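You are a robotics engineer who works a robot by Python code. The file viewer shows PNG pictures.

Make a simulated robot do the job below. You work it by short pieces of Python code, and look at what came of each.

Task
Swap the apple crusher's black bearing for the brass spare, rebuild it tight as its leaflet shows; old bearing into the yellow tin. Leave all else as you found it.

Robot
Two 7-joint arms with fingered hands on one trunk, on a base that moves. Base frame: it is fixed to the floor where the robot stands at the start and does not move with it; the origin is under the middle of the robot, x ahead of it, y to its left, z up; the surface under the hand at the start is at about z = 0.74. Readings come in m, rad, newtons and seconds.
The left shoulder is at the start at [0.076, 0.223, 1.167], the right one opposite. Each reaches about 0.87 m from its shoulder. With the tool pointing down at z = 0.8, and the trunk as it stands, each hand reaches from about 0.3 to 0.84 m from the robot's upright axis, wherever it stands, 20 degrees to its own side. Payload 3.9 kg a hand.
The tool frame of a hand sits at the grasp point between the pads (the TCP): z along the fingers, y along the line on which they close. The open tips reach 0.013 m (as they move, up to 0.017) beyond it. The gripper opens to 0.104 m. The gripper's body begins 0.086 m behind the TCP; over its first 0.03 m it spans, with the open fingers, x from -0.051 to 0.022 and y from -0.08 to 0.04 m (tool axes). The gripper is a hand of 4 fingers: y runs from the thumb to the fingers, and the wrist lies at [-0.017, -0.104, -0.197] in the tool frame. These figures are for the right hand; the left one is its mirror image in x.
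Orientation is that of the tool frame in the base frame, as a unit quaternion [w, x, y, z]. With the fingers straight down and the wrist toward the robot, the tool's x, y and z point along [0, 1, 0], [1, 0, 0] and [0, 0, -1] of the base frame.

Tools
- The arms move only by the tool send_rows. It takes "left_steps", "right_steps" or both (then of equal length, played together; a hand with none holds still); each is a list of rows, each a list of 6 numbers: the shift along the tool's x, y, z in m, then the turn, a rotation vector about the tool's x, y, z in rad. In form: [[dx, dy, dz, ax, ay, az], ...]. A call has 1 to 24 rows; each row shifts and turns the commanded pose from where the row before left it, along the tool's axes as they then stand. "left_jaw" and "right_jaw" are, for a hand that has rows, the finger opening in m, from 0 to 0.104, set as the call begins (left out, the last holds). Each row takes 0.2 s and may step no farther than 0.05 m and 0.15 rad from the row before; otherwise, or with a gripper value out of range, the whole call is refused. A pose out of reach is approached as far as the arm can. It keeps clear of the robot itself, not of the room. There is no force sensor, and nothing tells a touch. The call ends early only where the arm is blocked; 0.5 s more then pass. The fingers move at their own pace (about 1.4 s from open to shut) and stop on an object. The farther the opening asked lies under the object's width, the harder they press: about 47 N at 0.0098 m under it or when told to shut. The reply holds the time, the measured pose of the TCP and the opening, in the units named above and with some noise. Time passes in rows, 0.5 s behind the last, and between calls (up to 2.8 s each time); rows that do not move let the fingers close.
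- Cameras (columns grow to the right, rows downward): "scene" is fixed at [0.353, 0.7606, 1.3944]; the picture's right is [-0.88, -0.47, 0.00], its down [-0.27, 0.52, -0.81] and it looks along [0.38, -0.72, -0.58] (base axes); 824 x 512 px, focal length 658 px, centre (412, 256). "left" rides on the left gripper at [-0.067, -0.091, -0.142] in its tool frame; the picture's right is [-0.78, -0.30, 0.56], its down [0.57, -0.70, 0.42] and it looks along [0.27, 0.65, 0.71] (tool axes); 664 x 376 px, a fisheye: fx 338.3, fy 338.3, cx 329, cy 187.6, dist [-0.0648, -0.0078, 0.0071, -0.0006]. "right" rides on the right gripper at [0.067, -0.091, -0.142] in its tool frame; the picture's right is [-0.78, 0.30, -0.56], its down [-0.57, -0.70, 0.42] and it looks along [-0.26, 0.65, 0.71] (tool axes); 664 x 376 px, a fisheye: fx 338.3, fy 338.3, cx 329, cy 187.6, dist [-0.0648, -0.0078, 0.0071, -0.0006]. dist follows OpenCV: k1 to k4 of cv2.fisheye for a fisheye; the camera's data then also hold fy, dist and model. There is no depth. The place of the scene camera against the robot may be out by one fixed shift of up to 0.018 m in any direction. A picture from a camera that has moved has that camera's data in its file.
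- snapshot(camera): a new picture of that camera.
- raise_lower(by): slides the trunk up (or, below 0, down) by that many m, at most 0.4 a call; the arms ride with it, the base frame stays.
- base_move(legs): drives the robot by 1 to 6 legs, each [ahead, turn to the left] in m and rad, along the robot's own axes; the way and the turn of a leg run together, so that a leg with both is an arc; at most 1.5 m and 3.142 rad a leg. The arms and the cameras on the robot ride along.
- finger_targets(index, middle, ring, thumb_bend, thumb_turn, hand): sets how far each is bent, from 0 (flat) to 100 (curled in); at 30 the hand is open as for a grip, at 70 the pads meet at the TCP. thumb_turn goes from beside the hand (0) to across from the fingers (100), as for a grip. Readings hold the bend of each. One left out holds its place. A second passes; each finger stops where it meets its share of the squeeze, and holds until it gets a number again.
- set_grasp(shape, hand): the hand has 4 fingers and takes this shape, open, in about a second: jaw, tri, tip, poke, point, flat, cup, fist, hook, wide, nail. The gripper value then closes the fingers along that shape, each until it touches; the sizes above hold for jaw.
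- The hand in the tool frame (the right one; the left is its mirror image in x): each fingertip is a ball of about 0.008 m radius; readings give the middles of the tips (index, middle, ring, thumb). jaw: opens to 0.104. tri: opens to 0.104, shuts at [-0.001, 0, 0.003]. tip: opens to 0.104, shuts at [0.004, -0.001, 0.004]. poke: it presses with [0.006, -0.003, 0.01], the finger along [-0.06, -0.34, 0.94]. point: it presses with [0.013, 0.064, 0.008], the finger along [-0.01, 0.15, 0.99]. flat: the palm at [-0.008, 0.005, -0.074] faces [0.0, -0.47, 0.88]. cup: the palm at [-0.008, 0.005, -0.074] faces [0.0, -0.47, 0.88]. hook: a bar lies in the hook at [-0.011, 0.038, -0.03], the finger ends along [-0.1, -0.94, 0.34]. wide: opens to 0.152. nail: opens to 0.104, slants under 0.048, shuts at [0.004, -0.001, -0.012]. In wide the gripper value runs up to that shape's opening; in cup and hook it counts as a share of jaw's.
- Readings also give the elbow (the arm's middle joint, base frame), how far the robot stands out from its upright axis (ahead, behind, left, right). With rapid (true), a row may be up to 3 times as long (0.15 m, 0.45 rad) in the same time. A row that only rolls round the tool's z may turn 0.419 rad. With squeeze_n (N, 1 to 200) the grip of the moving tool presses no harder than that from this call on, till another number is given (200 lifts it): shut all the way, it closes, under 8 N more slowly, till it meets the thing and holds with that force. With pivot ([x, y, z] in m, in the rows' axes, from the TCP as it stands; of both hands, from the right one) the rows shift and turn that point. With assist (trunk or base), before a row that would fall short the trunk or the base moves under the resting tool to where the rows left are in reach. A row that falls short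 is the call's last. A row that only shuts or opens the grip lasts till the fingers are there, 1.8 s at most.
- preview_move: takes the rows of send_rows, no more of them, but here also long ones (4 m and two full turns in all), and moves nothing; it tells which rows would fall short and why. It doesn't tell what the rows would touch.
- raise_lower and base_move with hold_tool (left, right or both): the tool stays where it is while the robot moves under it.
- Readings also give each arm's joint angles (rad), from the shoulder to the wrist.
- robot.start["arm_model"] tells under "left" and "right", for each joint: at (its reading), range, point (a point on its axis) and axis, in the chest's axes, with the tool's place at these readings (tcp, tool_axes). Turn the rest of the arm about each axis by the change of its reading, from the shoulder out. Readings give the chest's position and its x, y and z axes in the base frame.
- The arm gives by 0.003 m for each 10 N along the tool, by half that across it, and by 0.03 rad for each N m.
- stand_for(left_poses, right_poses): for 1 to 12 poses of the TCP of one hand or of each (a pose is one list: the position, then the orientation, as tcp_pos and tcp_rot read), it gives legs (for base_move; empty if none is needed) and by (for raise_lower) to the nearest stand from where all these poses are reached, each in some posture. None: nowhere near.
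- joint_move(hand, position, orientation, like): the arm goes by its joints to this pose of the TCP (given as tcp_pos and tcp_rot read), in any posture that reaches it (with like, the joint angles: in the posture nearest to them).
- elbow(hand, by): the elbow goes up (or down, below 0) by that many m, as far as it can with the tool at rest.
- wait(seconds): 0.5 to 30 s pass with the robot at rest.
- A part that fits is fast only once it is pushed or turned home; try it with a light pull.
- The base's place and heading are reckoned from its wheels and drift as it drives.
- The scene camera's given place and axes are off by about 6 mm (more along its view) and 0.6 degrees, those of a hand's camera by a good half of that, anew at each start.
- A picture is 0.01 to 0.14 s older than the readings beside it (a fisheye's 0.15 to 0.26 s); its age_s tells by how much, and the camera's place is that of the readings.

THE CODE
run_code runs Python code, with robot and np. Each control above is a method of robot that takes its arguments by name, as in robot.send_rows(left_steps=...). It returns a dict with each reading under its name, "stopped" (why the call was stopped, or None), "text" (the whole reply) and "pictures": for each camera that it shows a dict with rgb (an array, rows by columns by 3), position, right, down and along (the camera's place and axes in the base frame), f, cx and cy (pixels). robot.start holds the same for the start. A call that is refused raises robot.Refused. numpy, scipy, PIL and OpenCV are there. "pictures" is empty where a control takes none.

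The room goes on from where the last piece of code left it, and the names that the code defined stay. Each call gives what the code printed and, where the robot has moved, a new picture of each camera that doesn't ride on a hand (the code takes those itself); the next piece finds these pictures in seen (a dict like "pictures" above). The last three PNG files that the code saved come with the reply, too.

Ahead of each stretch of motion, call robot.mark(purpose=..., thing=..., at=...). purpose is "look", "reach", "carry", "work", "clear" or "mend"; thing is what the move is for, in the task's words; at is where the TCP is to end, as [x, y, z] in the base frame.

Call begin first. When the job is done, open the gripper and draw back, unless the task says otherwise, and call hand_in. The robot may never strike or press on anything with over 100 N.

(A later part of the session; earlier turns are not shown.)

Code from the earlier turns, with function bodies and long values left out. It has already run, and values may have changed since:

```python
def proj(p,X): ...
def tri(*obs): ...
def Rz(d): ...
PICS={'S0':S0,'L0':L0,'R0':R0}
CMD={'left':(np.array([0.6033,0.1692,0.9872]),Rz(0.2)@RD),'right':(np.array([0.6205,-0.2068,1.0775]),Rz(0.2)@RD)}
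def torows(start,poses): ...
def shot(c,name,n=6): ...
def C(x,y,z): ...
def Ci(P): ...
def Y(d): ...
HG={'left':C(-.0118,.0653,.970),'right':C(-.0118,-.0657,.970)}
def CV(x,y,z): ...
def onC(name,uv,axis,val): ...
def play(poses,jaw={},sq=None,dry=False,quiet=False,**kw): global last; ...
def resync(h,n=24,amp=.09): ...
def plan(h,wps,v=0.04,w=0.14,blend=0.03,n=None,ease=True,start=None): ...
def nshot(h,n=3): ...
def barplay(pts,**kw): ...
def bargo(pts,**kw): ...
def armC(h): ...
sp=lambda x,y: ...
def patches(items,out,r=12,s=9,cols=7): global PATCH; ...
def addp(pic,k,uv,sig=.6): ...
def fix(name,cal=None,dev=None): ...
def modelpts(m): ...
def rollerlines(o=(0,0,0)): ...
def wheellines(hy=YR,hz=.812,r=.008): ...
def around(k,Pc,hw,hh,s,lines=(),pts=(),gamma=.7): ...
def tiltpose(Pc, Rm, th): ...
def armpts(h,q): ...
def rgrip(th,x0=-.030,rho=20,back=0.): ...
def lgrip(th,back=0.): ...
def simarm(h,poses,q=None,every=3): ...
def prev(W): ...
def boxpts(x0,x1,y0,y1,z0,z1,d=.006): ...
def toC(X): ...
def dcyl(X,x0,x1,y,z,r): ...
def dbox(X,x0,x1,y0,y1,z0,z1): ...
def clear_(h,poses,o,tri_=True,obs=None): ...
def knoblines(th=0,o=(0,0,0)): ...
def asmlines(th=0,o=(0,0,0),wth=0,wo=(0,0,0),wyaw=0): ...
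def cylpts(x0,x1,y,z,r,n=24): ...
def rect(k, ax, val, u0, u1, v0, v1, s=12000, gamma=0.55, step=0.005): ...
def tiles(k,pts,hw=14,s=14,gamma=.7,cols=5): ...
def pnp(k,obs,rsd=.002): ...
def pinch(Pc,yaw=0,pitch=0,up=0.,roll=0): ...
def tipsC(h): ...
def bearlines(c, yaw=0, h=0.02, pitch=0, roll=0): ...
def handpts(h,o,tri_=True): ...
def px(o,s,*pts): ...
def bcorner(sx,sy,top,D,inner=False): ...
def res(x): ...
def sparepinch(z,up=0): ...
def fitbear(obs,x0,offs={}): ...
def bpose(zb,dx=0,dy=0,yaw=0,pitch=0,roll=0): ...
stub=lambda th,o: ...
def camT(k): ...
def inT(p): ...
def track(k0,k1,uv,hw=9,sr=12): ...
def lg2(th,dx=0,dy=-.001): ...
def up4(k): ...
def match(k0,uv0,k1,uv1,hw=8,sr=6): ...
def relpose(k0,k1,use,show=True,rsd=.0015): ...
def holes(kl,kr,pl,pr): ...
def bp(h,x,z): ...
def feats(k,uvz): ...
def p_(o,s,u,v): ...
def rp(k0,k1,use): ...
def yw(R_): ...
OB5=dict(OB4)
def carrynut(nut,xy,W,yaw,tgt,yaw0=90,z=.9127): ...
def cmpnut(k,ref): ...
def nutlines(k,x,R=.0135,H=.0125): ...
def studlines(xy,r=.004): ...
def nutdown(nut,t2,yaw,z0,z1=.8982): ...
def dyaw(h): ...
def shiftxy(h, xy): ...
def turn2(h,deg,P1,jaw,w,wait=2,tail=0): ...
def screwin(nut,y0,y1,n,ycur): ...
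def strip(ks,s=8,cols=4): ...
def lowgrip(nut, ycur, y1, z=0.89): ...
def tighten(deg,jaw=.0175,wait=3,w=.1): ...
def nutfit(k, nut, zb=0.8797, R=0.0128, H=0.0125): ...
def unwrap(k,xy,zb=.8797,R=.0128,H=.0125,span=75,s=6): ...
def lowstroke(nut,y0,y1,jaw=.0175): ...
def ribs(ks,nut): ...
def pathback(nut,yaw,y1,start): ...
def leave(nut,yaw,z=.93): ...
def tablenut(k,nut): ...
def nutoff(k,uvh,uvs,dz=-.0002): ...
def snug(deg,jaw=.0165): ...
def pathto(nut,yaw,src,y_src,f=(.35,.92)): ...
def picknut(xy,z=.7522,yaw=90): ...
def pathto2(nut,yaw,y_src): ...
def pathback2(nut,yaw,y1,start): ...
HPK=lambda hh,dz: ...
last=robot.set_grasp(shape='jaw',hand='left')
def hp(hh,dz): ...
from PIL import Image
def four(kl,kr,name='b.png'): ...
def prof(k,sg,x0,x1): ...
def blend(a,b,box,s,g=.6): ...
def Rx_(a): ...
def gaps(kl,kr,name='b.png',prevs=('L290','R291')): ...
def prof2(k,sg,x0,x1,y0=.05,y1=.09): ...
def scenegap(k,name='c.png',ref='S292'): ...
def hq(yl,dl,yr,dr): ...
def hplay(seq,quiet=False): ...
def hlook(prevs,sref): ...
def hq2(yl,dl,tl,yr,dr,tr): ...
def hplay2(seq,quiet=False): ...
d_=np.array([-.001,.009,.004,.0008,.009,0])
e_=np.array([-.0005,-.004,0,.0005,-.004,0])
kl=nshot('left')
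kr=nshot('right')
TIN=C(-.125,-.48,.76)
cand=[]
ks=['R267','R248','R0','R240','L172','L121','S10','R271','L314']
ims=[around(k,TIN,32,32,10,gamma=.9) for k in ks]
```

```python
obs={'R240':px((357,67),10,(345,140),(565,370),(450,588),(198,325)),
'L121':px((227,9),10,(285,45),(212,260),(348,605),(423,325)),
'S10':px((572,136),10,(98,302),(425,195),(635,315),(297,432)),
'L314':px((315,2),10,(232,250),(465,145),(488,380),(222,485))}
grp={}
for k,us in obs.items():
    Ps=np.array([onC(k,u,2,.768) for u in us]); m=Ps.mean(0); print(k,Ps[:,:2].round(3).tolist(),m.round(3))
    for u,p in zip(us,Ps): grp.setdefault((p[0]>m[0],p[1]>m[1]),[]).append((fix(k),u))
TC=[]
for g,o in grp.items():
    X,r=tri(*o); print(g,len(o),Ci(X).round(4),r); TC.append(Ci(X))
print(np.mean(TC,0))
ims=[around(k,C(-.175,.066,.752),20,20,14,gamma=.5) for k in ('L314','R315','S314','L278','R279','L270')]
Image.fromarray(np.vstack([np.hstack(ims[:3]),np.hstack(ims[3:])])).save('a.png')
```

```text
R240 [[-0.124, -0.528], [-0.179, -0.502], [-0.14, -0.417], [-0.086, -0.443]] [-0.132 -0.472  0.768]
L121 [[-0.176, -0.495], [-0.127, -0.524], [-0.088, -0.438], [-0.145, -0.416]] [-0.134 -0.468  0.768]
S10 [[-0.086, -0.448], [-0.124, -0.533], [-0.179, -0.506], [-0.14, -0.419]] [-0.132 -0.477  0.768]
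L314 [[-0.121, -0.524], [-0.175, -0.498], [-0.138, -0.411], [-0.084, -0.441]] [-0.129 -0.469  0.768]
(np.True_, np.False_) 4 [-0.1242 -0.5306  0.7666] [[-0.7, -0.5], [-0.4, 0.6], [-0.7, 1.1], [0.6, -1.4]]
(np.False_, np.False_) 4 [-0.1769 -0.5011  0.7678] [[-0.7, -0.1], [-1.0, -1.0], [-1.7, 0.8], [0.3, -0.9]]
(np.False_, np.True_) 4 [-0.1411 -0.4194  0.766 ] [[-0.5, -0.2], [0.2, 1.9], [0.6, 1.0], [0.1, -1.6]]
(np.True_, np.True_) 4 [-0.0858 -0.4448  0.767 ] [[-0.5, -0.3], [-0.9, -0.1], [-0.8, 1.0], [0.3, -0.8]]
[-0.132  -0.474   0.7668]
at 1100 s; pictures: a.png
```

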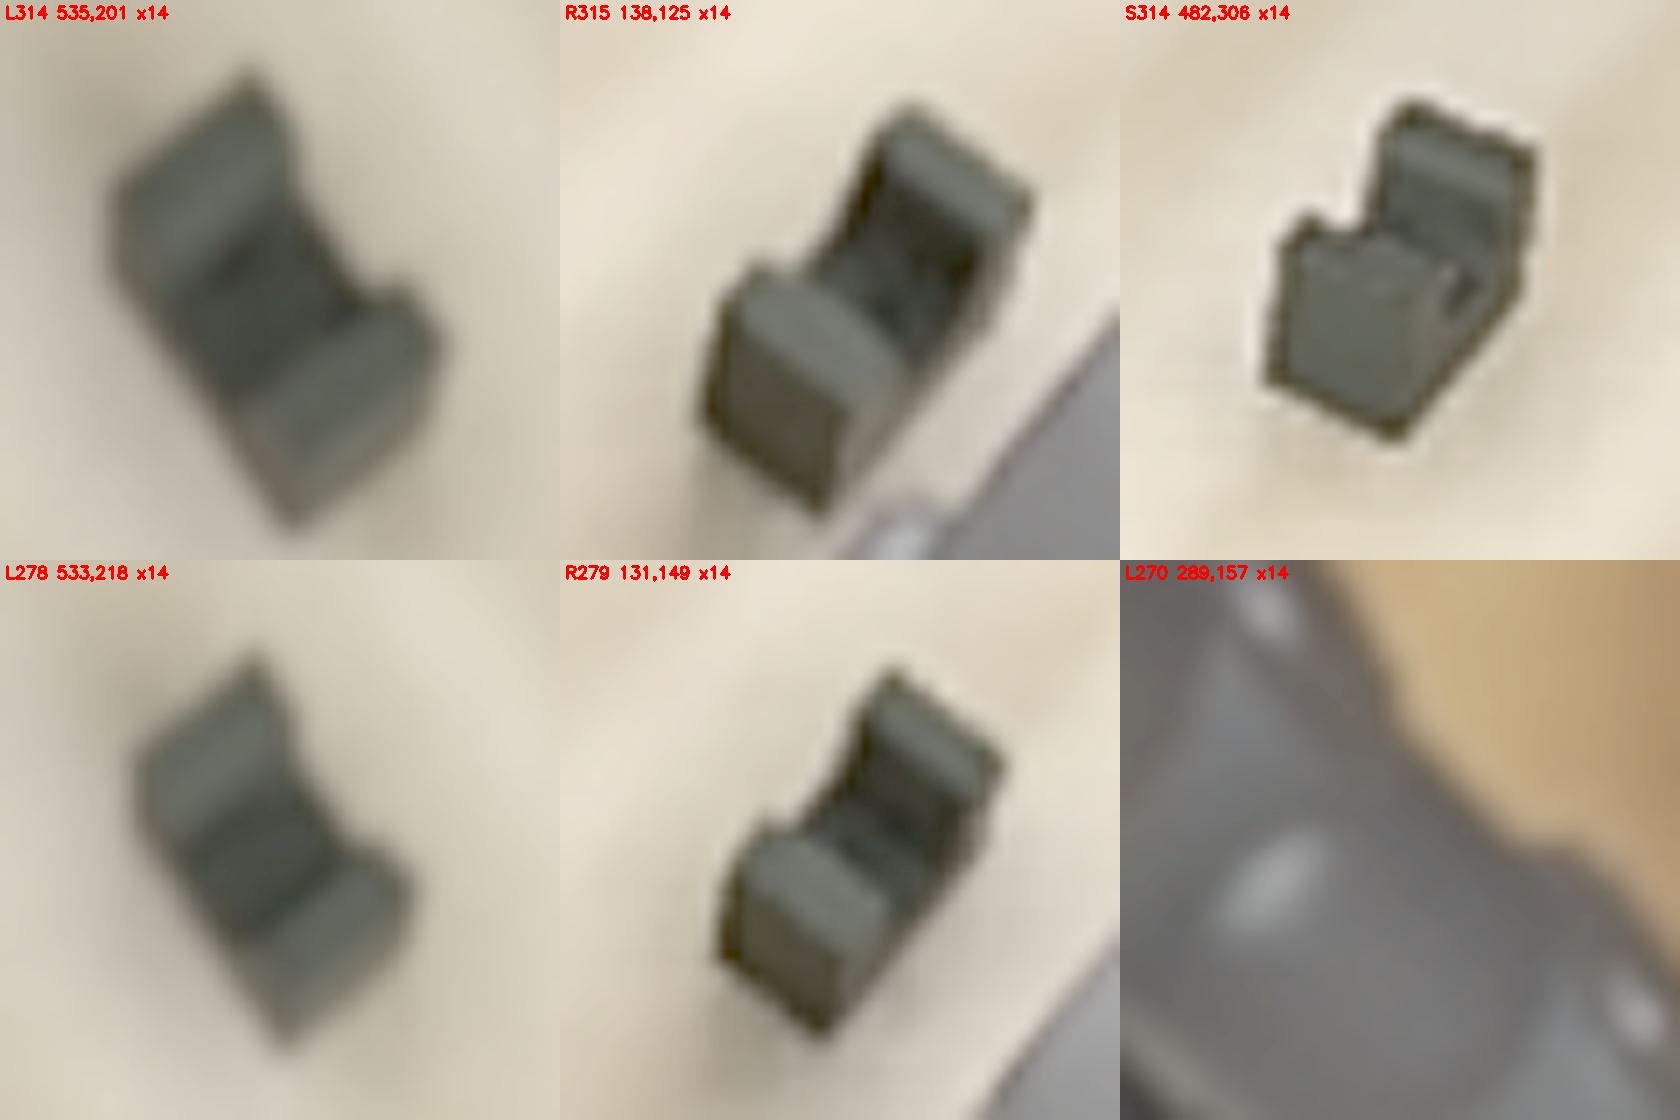

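```python
from scipy.optimize import least_squares
ob=[('S314',px((482,306),14,(145,382),(278,445),(405,295),(285,98),(420,148)),[(1,1,0),(-1,1,0),(-1,-1,0),(1,-1,1),(-1,-1,1)]),
('R315',px((138,125),14,(137,420),(265,522),(345,100),(477,192)),[(-1,-1,0),(1,-1,0),(-1,1,1),(1,1,1)]),
('L314',px((535,201),14,(250,68),(110,190),(295,540),(430,410)),[(-1,-1,1),(1,-1,1),(1,1,0),(-1,1,0)])]
def bres(p,ob=ob):
    r=[]
    for k,us,cs in ob:
        X=np.array([C(*(np.array([p[0],p[1],p[3]])+Rz(p[2])@np.array([a*.0083,b*(.0148 if c==0 else .0135),c*.0203]))) for a,b,c in cs])
        r+=list((proj(fix(k),X)-np.array(us)).ravel())
    return np.array(r)
s=least_squares(bres,[-.175,.066,0,.741],x_scale=[1e-3,1e-3,1,1e-3]); print(s.x.round(4),bres(s.x).round(1)); BB=s.x
for i in range(3):
    s1=least_squares(lambda p:bres([*p,.7415],ob[i:i+1]),[-.175,.066,0],x_scale=[1e-3,1e-3,1]); print(ob[i][0],s1.x.round(4))
for k,n in (('S10','a.png'),('R240','b.png'),('L121','c.png')):
    im=fix(k)['rgb']; Image.fromarray(im).resize((im.shape[1]*2,im.shape[0]*2),Image.BICUBIC).save(n)
print(last['right_elbow'] if 'right_elbow' in last else [k for k in last if 'elbow' in k], last.get('left_elbow'))
```

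```text
[-0.1726  0.0651  1.0464  0.7435] [-0.8  0.4 -0.2  0.1 -0.4 -0.4 -0.9 -0.2 -0.5  0.2 -0.6  0.1  0.   0.2 -0.4 -0.4 -0.   0.4  0.6 -0.8 -0.  -0.3 -0.1 -0.1  0.6  0. ]
S314 [-0.1724  0.0624 -0.0471]
R315 [-0.173   0.0666  1.0165]
L314 [-0.1727  0.0647  1.9598]
[0.4291, -0.4139, 1.1859] [0.4666, 0.349, 1.1215]
at 1100 s; pictures: a.png, b.png, c.png
```

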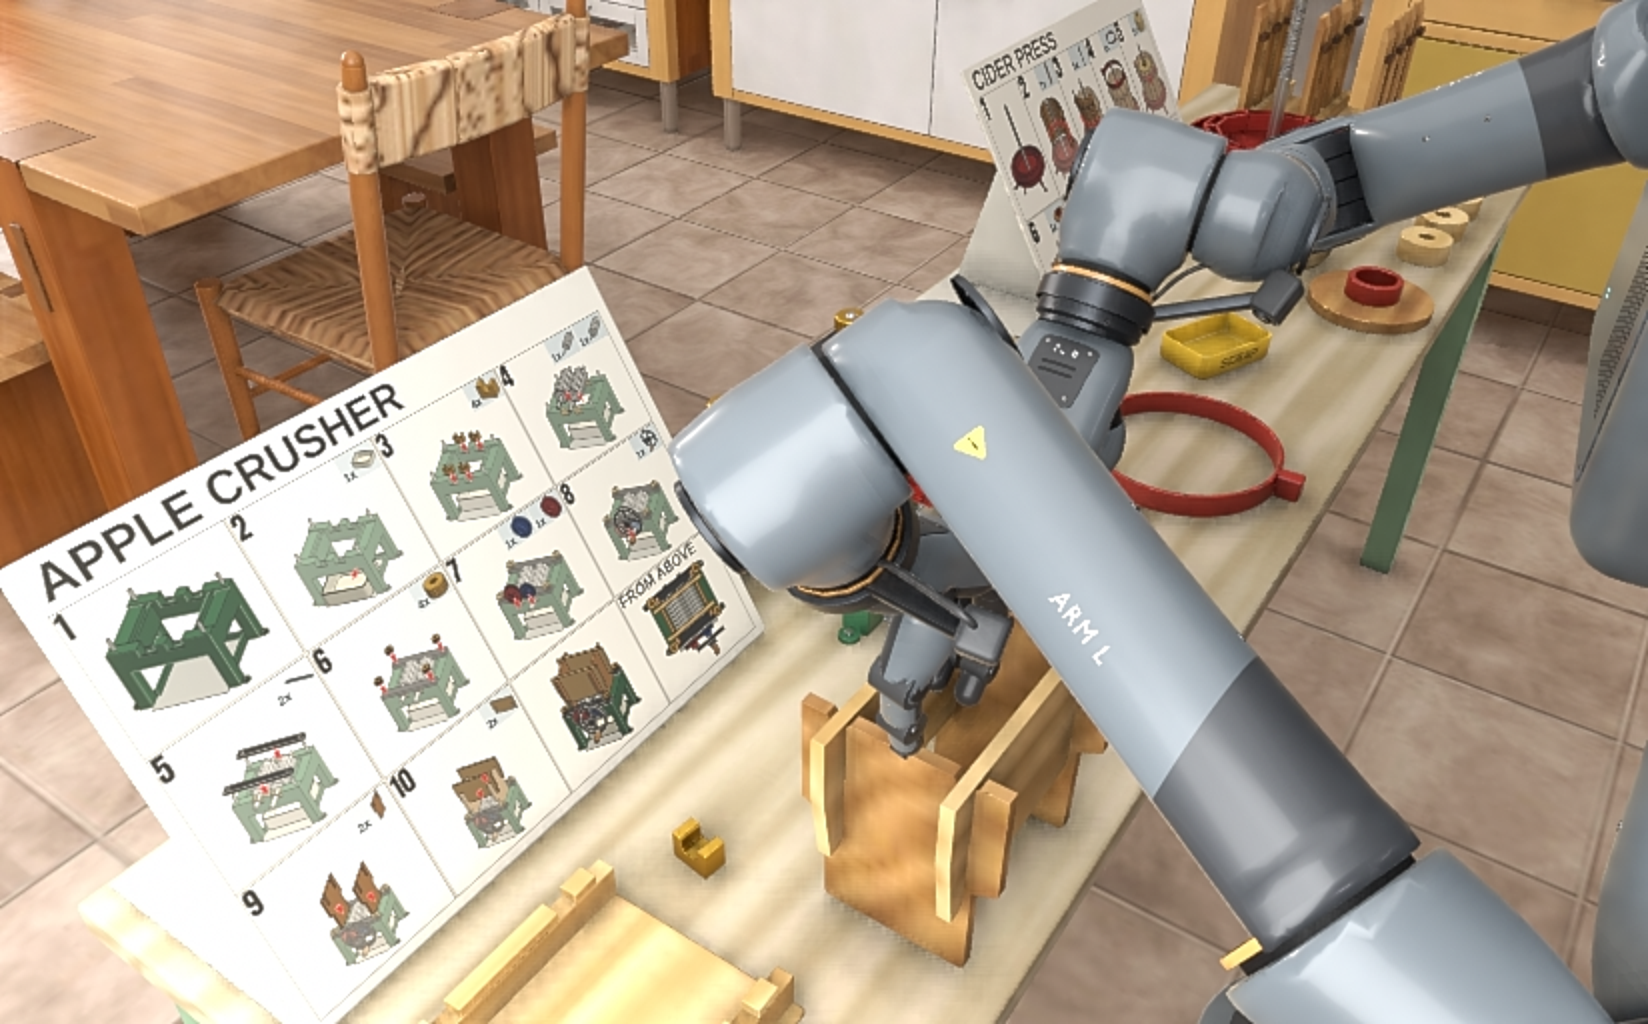

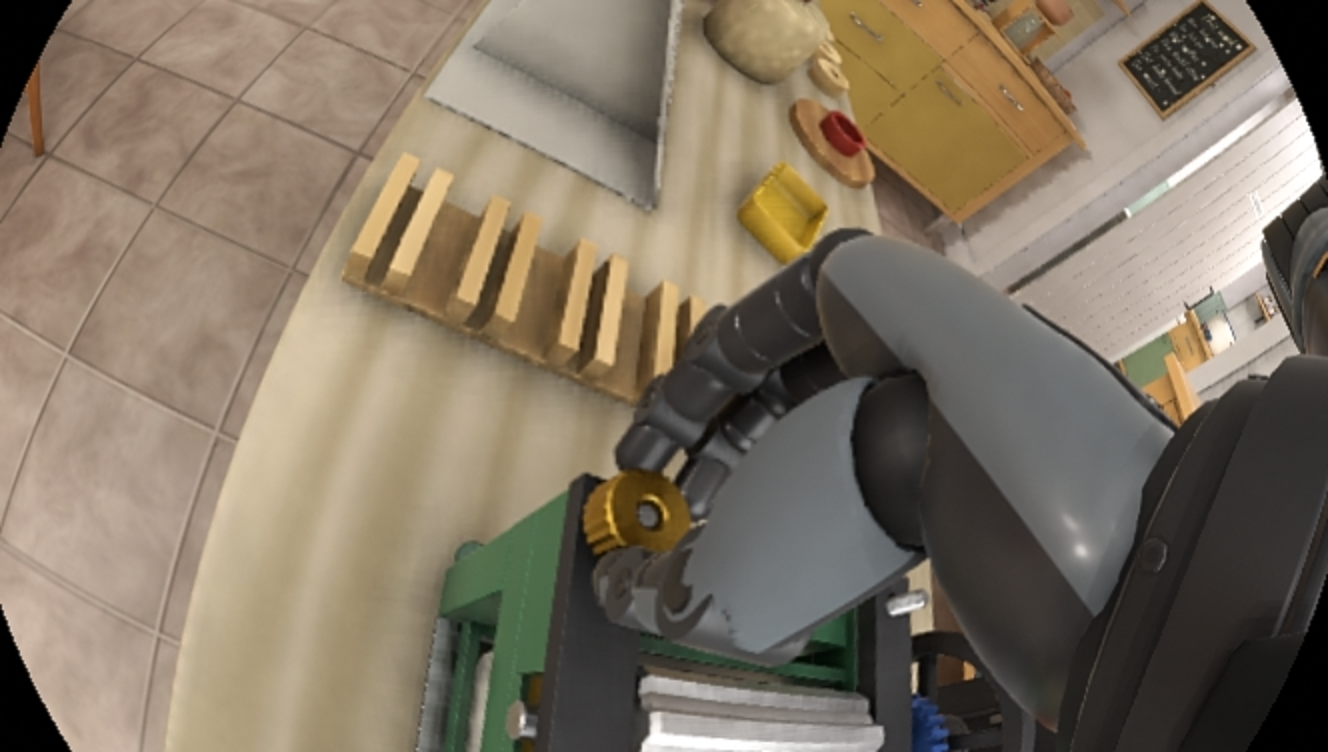

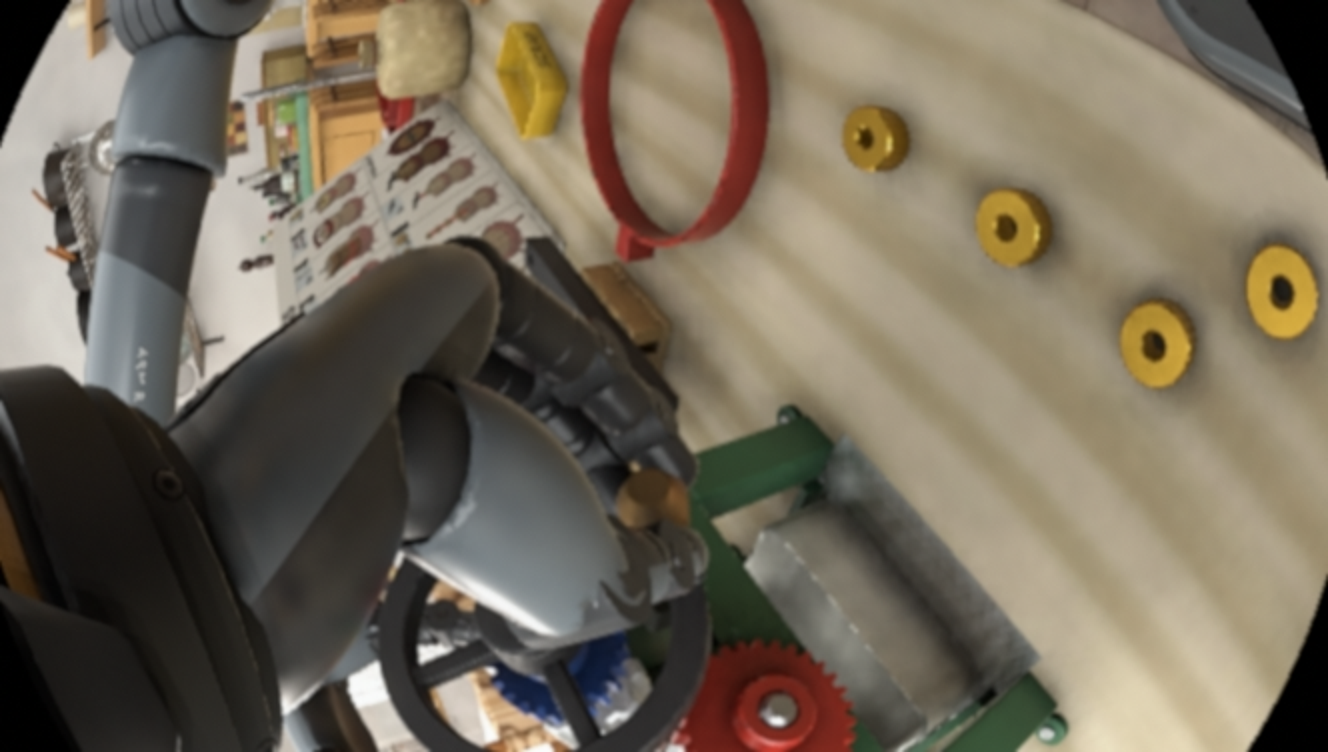

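```python
jb=onC('S314',(640,133),2,.742); print('jug front base',jb, onC('S10',(685,155),2,.75))
print(tri((fix('S314'),(648,75)),(fix('R240'),(372,-8)))[0] if 0 else '')
def dvc(X,x,y,r,z1):
    a=X[:,2]-z1; b=np.hypot(X[:,0]-x,X[:,1]-y)-r
    return (np.hypot(np.maximum(a,0),np.maximum(b,0))+np.minimum(np.maximum(a,b),0)).min()
TCEN=np.array([-.132,-.474]); TANG=66.
def dtin(X):
    L=(X[:,:2]-TCEN)@Rz(TANG)[:2,:2]; q=np.abs(L)-[.046,.031]
    b=np.abs(np.hypot(*np.maximum(q,0).T)+np.minimum(q.max(1),0))-.001; a=X[:,2]-.767
    return (np.hypot(np.maximum(a,0),np.maximum(b,0))+np.minimum(np.maximum(a,b),0)).min()
OB6={k:OB5[k] for k in ('red','frame','studs','table','wheel','hub','knob','ring','leaflet')}
OB6['hopper']=lambda X:min(dbox(X,-.07,.07,-.07,.07,.9,.992),dbox(X,-.05,.05,-.095,.095,.88,.992))
OB6['tin']=dtin
OB6['jug']=lambda X:dvc(X,-.05,-.70,.075,.92)
OB6['cider']=lambda X:dbox(X,.0,.2,-.72,-.39,.74,1.02)
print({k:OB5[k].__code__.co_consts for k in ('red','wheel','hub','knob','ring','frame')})
BG=C(-.1727,.0665,.7555)
st=(CMD['right'][0]+CV(0,0,.004),CMD['right'][1])
p1=plan('right',[(C(-.013,-.065,1.025),Y(90)),(C(-.13,-.05,1.02),Y(60)),(C(-.205,.04,.92),Y(10)),(BG+CV(-.004,0,.055),Y(1))],v=.035,w=.14,start=st)
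p2=plan('right',[(BG,Y(1))],v=.02,start=p1[-1])
print(len(p1),len(p2)); clear_('right',p1[3:],.034,False,OB6); clear_('right',p2,.034,True,OB6)
q=simarm('right',p1+p2)
for yw in (60,-114):
    p3=plan('right',[(BG+CV(-.005,0,.035),Y(1)),(C(-.25,.02,.83),Y(yw*.15)),(C(-.25,-.13,.84),Y(yw*.4)),(C(-.14,-.46,.83),Y(yw)),(C(-.132,-.474,.80),Y(yw))],v=.04,start=p2[-1])
    p4=plan('right',[(C(-.132,-.474,.759),Y(yw))],v=.02,start=p3[-1])
    print(yw,len(p3)); clear_('right',p3,.017,True,OB6); clear_('right',p4,.026,True,OB6); simarm('right',p3+p4,q,every=4)
print([(j['range']) for j in robot.start['arm_model']['right']['joints']] if 'joints' in robot.start['arm_model']['right'] else robot.start['arm_model']['right'].keys())
```

```text
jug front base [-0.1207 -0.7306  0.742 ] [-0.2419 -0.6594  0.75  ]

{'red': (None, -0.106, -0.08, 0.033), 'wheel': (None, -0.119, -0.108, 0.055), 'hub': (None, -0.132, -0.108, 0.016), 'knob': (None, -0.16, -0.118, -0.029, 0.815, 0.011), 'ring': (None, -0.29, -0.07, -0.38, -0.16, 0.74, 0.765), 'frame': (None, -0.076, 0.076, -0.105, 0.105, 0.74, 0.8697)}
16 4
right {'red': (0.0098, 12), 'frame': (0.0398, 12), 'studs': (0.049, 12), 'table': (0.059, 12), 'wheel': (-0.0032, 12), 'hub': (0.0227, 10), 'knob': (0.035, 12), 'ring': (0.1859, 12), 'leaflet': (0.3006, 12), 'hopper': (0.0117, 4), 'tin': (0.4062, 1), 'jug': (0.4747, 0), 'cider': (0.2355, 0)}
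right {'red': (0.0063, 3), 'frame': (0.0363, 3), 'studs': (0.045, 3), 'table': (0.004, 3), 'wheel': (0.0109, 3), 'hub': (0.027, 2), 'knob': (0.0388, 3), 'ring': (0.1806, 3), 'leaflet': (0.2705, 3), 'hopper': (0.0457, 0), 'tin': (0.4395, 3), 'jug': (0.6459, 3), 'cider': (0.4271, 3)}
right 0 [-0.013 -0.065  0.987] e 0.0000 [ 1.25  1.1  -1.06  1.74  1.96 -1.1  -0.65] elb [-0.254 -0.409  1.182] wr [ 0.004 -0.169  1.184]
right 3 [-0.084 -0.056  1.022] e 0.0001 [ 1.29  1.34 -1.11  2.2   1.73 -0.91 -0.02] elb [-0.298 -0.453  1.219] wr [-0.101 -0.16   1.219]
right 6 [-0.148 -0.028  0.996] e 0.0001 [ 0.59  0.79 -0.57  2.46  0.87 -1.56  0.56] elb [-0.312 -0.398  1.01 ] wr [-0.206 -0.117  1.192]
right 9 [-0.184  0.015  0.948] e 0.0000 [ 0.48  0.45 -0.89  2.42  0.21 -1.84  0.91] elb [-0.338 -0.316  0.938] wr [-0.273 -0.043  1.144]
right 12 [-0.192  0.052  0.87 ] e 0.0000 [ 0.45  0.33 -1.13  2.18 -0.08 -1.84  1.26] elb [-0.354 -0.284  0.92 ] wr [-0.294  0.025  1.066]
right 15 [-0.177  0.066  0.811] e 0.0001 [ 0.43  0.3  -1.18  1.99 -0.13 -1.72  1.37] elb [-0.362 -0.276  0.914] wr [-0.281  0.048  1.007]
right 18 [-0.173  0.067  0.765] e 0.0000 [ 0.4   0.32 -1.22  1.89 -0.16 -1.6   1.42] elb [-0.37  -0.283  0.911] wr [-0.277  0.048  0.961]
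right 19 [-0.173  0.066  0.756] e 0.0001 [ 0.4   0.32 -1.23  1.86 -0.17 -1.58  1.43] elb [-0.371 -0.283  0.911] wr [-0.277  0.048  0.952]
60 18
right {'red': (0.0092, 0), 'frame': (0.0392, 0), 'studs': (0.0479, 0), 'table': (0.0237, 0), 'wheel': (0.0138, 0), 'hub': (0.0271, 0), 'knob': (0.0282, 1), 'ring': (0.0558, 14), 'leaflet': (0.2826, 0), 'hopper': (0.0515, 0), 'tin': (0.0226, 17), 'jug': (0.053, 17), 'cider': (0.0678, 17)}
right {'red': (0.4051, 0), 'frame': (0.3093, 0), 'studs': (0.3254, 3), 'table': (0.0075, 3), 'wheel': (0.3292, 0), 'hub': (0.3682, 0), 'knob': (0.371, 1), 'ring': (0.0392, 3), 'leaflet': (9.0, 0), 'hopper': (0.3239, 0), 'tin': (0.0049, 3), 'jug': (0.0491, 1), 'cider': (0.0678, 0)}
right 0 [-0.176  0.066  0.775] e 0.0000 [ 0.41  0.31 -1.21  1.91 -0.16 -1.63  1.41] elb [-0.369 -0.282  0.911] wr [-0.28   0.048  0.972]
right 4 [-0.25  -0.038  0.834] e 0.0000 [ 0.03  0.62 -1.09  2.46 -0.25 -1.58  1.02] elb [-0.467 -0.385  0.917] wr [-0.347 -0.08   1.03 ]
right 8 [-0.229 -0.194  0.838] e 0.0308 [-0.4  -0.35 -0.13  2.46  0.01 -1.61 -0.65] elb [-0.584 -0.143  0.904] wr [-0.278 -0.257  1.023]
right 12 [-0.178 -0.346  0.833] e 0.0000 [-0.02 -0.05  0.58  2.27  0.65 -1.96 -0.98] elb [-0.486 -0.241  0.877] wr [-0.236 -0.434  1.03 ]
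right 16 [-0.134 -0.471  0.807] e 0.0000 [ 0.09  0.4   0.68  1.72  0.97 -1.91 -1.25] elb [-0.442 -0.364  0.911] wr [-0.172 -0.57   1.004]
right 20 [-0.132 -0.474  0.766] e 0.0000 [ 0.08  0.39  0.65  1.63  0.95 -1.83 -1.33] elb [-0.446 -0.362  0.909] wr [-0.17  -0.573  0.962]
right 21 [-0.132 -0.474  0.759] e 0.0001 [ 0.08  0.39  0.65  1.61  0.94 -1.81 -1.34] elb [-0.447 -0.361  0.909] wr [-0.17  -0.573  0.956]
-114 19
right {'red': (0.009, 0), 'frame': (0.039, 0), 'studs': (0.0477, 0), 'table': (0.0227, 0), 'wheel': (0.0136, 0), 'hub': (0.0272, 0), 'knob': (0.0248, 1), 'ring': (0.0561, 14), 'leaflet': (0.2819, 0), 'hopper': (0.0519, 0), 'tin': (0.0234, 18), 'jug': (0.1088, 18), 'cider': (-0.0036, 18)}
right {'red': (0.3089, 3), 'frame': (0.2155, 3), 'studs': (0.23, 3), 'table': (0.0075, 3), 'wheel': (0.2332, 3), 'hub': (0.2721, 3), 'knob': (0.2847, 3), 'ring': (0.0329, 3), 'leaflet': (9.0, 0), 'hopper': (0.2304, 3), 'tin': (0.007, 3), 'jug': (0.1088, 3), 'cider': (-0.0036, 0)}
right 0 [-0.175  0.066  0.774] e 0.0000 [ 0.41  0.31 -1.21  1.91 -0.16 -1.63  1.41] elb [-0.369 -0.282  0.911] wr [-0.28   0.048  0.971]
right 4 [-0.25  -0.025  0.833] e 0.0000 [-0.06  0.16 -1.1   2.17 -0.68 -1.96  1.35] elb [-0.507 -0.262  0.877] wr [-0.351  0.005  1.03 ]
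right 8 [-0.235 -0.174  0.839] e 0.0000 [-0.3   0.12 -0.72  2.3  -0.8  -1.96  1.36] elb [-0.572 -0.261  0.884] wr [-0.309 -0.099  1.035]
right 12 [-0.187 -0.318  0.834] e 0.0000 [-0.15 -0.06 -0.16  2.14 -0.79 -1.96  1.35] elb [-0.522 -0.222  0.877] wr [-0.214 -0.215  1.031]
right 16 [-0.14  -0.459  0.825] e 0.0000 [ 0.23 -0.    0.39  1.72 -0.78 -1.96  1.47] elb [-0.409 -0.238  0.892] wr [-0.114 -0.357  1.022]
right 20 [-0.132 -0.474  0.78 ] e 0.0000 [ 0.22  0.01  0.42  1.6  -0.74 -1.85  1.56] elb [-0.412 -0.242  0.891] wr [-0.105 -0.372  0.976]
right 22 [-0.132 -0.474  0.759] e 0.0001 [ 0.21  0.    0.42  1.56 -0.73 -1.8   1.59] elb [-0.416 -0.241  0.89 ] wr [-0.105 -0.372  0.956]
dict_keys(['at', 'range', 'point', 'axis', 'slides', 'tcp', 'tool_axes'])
at 1100 s; pictures: none, as the robot has not moved
```

```python
W1=(C(-.228,.055,.925),Y(4))
upL=(CMD['left'][0]+CV(0,0,.062),CMD['left'][1]); upR=(CMD['right'][0]+CV(0,0,.062),CMD['right'][1])
wR=[upR,(C(-.15,-.055,1.025),Y(62)),(C(-.225,.01,.975),Y(25)),W1]
wL=[upL,(C(-.08,.17,1.035),Y(-80)),(C(-.22,.30,1.0),Y(-52)),(C(-.26,.33,.96),Y(-40))]
n=max(len(plan('right',wR,v=.036)),len(plan('left',wL,v=.036)))+1
pR=plan('right',wR,n=n); pL=plan('left',wL,n=n); print(n)
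print([Ci(p[0]).round(3).tolist() for p in pR[:6]]); print([Ci(p[0]).round(3).tolist() for p in pL[:6]])
clear_('right',pR[2:],.034,False,OB6); clear_('left',pL[2:],.034,False,OB6)
from scipy.spatial import cKDTree
HL=handpts('left',.034,False); HRr=handpts('right',.034,False)
print([round(float(cKDTree(a[0]+HL@a[1].T).query(b[0]+HRr@b[1].T)[0].min()),3) for a,b in zip(pL,pR)])
r=robot.preview_move(left_steps=torows(CMD['left'],pL),right_steps=torows(CMD['right'],pR)); print(r['text'])
print(robot.start['arm_model']['right']['range'])
```

```text
16
[[-0.013, -0.065, 0.983], [-0.017, -0.065, 1.016], [-0.046, -0.062, 1.027], [-0.079, -0.06, 1.027], [-0.112, -0.058, 1.026], [-0.141, -0.053, 1.023]]
[[-0.012, 0.065, 0.981], [-0.013, 0.067, 1.011], [-0.026, 0.086, 1.029], [-0.042, 0.111, 1.031], [-0.058, 0.136, 1.033], [-0.075, 0.161, 1.034]]
right {'red': (0.0743, 13), 'frame': (0.1131, 13), 'studs': (0.1163, 13), 'table': (0.1735, 13), 'wheel': (0.0545, 13), 'hub': (0.0762, 13), 'knob': (0.1035, 13), 'ring': (0.2298, 13), 'leaflet': (9.0, 0), 'hopper': (0.0236, 1), 'tin': (0.405, 2), 'jug': (0.4742, 1), 'cider': (0.2261, 0)}
left {'red': (0.1291, 0), 'frame': (0.1484, 0), 'studs': (0.1238, 0), 'table': (0.2085, 13), 'wheel': (0.1343, 0), 'hub': (0.1696, 0), 'knob': (0.2196, 0), 'ring': (0.3297, 0), 'leaflet': (0.1854, 5), 'hopper': (0.0261, 0), 'tin': (0.5394, 0), 'jug': (0.6644, 0), 'cider': (0.4169, 0)}
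[0.01, 0.011, 0.027, 0.051, 0.077, 0.1, 0.111, 0.118, 0.127, 0.138, 0.151, 0.165, 0.179, 0.161, 0.151, 0.148]
every row is in reach
left fingertips at the last pose, as now bent (base frame): [[0.497, 0.311, 0.955], [0.51, 0.324, 0.955], [0.524, 0.336, 0.959], [0.489, 0.33, 0.957]]
right fingertips at the last pose, as now bent (base frame): [[0.511, 0.05, 0.921], [0.51, 0.032, 0.921], [0.509, 0.013, 0.924], [0.491, 0.044, 0.922]]
[[-1.15192, 2.96706], [-0.40143, 2.56563], [-2.56563, 2.56563], [0.03491, 2.51327], [-2.86234, 2.86234], [-2.00713, 2.00713], [-3.00197, 3.00197]]
at 1100 s; pictures: scene
```

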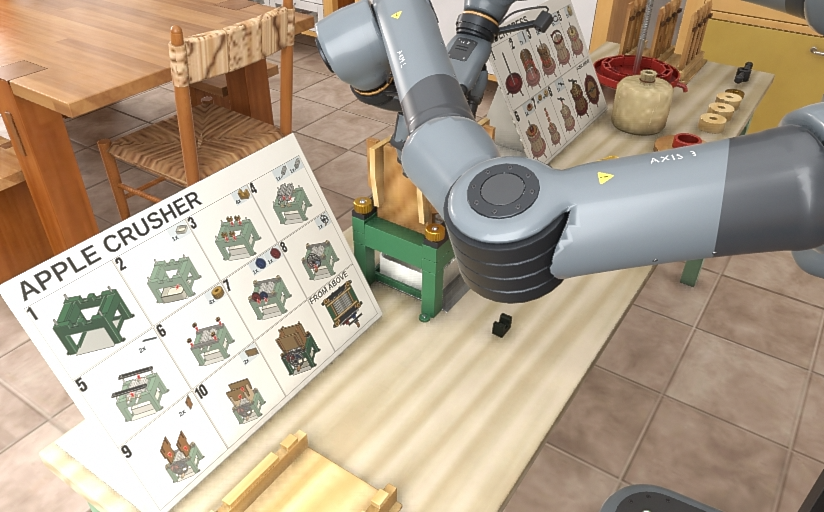

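```python
robot.mark(purpose='clear',thing='hopper',at=list(map(float,upR[0])))
f_=np.array([-.0003,-.001,0,.0003,-.001,0]); g0=hq2(*f_)
play({hh:[g0[hh]] for hh in ('left','right')},jaw={'left':.034,'right':.034},quiet=True)
print(last['left_opening'],last['right_opening'])
wR[0]=(CMD['right'][0]+CV(0,0,.062),CMD['right'][1]); wL[0]=(CMD['left'][0]+CV(0,0,.062),CMD['left'][1])
pR=plan('right',wR,n=17); pL=plan('left',wL,n=17)
robot.mark(purpose='reach',thing='old black bearing',at=list(map(float,W1[0])))
play({'left':pL,'right':pR})
print(last['right_elbow'],last['left_elbow'])
shot('scene','S316',6)
Image.fromarray(blend('S0','S316',(340,90,510,300),9,g=.8)).save('a.png')
```

```text
0.0058 0.0052
left t 1105.3 C [-0.26  0.33  0.96] err [-2.2 -0.3 -1.9] fk [-1.6  0.2 -1.6] deg [ 0.04 -0.11  0.09] [ 0.04 -0.23  0.08] open 0.0357 [57.0, 57.0, 57.0, 57.0, 100.0] q [0.548, 2.398, -0.826, 2.494, 2.621, -0.422, -0.906] cz 1.1759
right t 1105.3 C [-0.228  0.055  0.925] err [-0.3  0.9 -0.1] fk [-0.7 -0.1 -0.5] deg [-0.16  0.    0.16] [-0.03 -0.15  0.29] open 0.0331 [57.0, 57.0, 57.0, 57.0, 100.0] q [0.255, 0.059, -1.084, 2.217, -0.387, -1.99, 0.991] cz 1.1759
[0.2832, -0.2095, 0.9005] [0.1599, 0.4376, 1.3732]
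at 1105 s; pictures: scene, a.png
```

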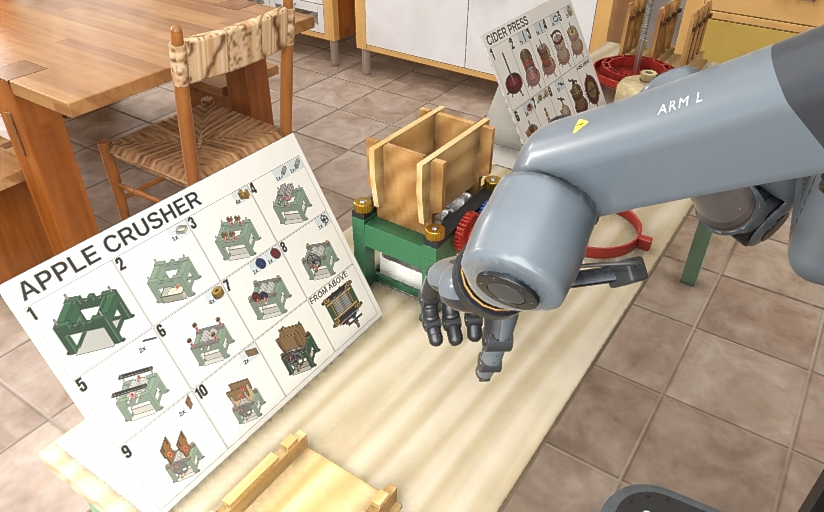

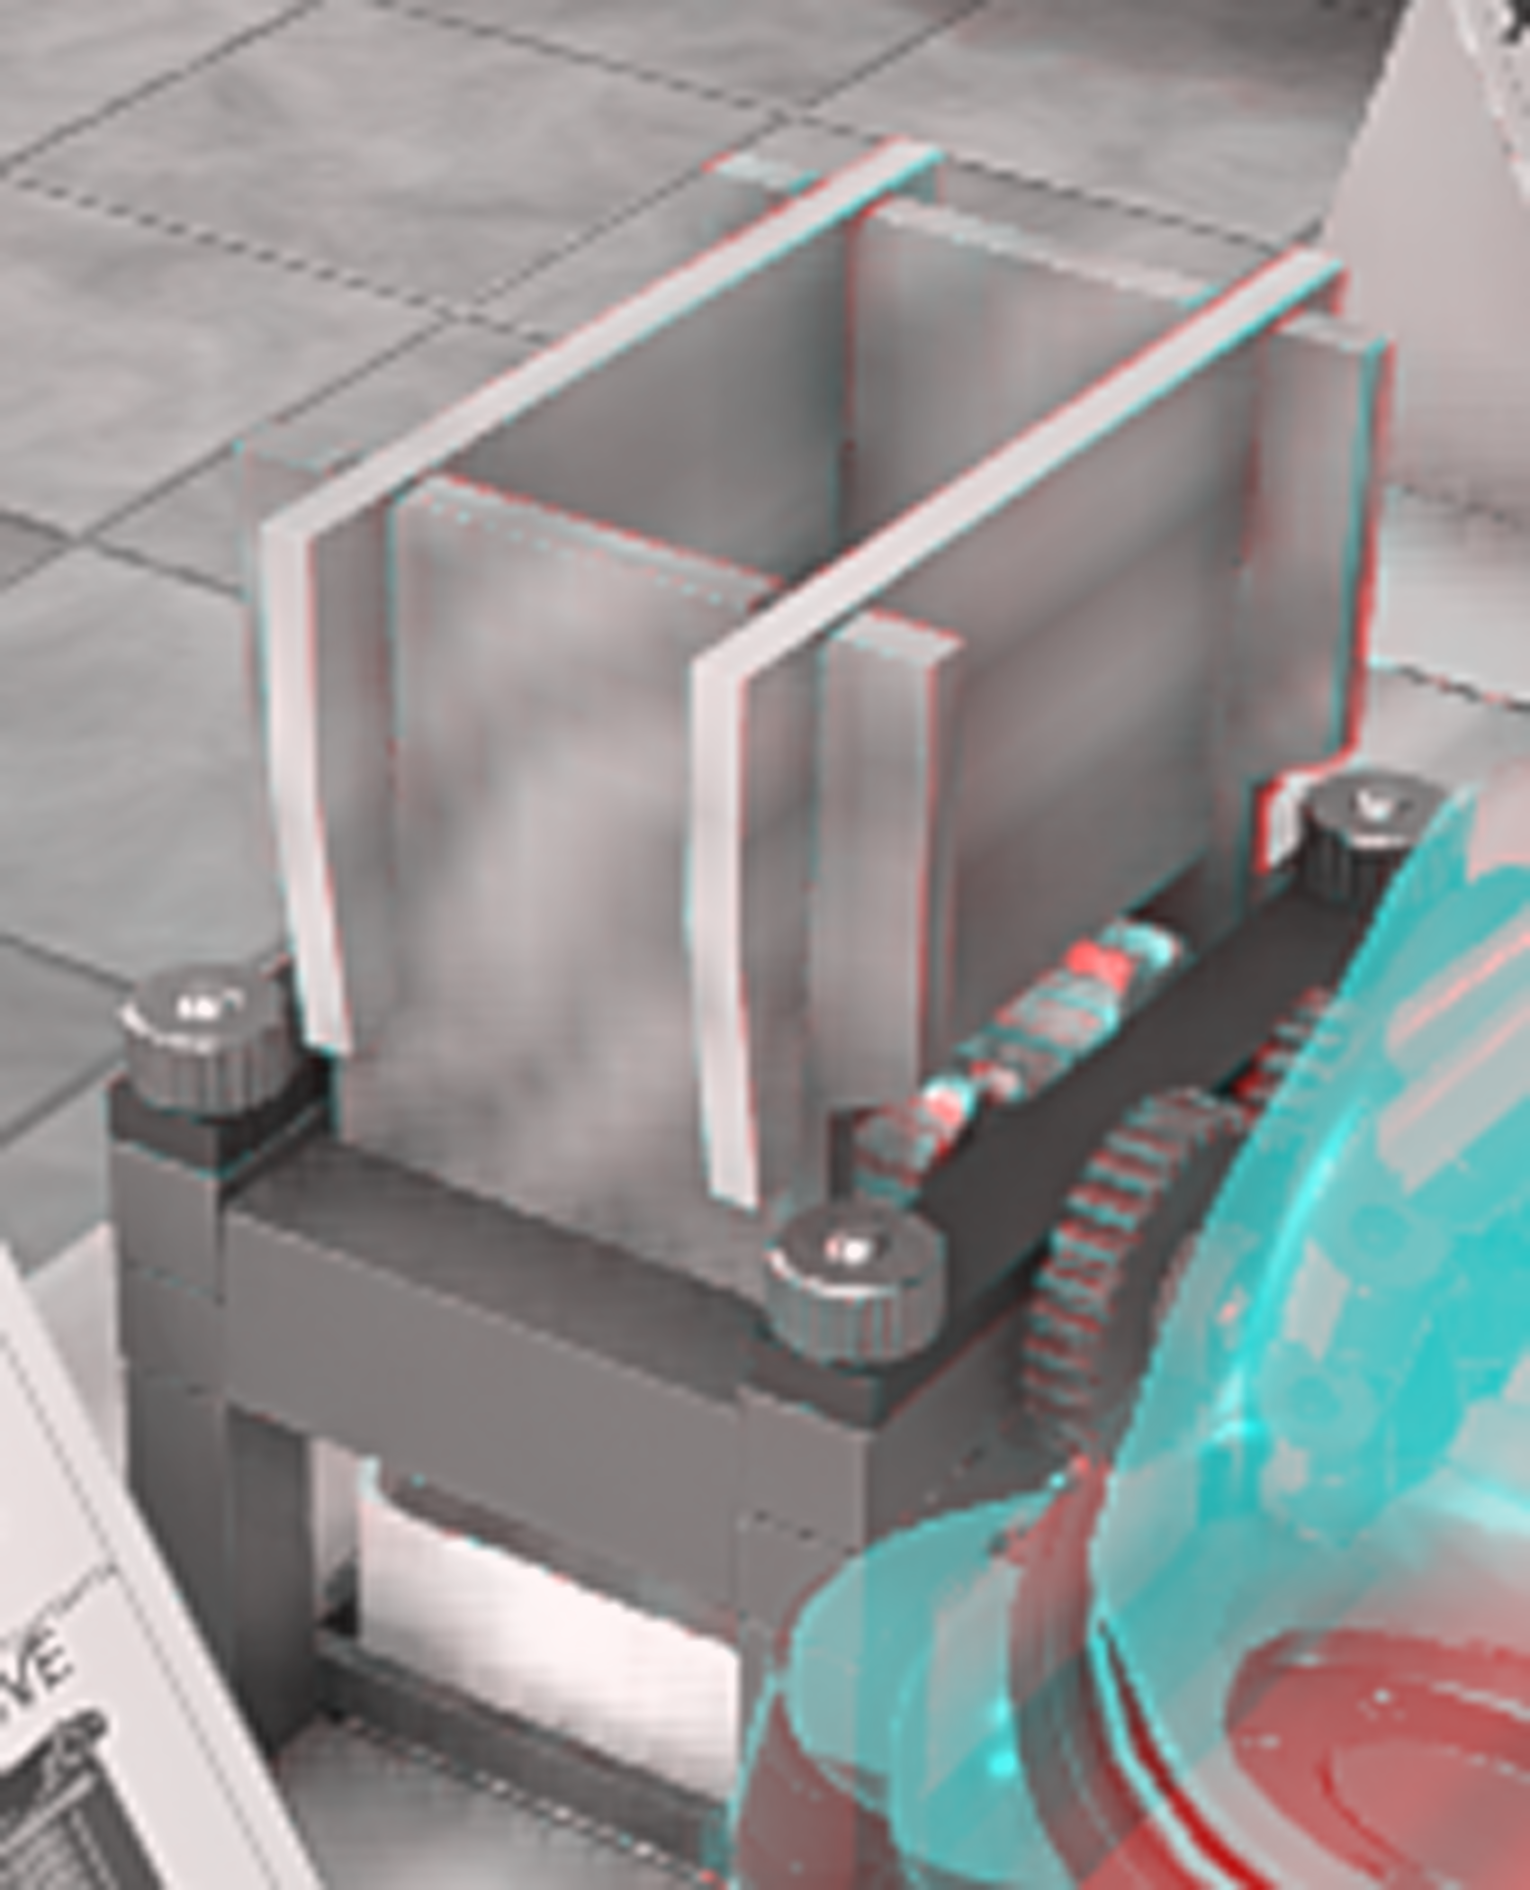

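```python
h='right'
robot.mark(purpose='reach',thing='old black bearing',at=list(map(float,BG)))
last=robot.set_grasp(shape='tri',hand='right'); resync('right',16)
k1=nshot('right'); k2=nshot('left'); print(k1,k2)
def bbox_(p,z0=.742):
    Q=lambda a,b,c:C(*(np.array([p[0],p[1],z0])+Rz(p[2])@np.array([a*.0083,b*.0148,c*.0203])))
    L=[[Q(a,b,c) for a,b in((1,1),(1,-1),(-1,-1),(-1,1),(1,1))] for c in(0,1)]+[[Q(a,b,0),Q(a,b,1)] for a in(1,-1) for b in(1,-1)]
    return L
BL=bbox_([-.1727,.0655,1])
Image.fromarray(np.vstack([fix(k1)['rgb'],fix(k2)['rgb']])).resize((1328,1504),Image.BICUBIC).save('a.png')
Image.fromarray(np.hstack([around(k,C(-.1727,.0655,.752),30,30,14,BL,gamma=.55) for k in (k1,k2)])).save('b.png')
```

```text
resync right 16 [0.3 0.1 0.2] [ 0.06 -0.01 -0.02] res 0.00029
R316 L317
at 1108 s; pictures: scene, a.png, b.png
```

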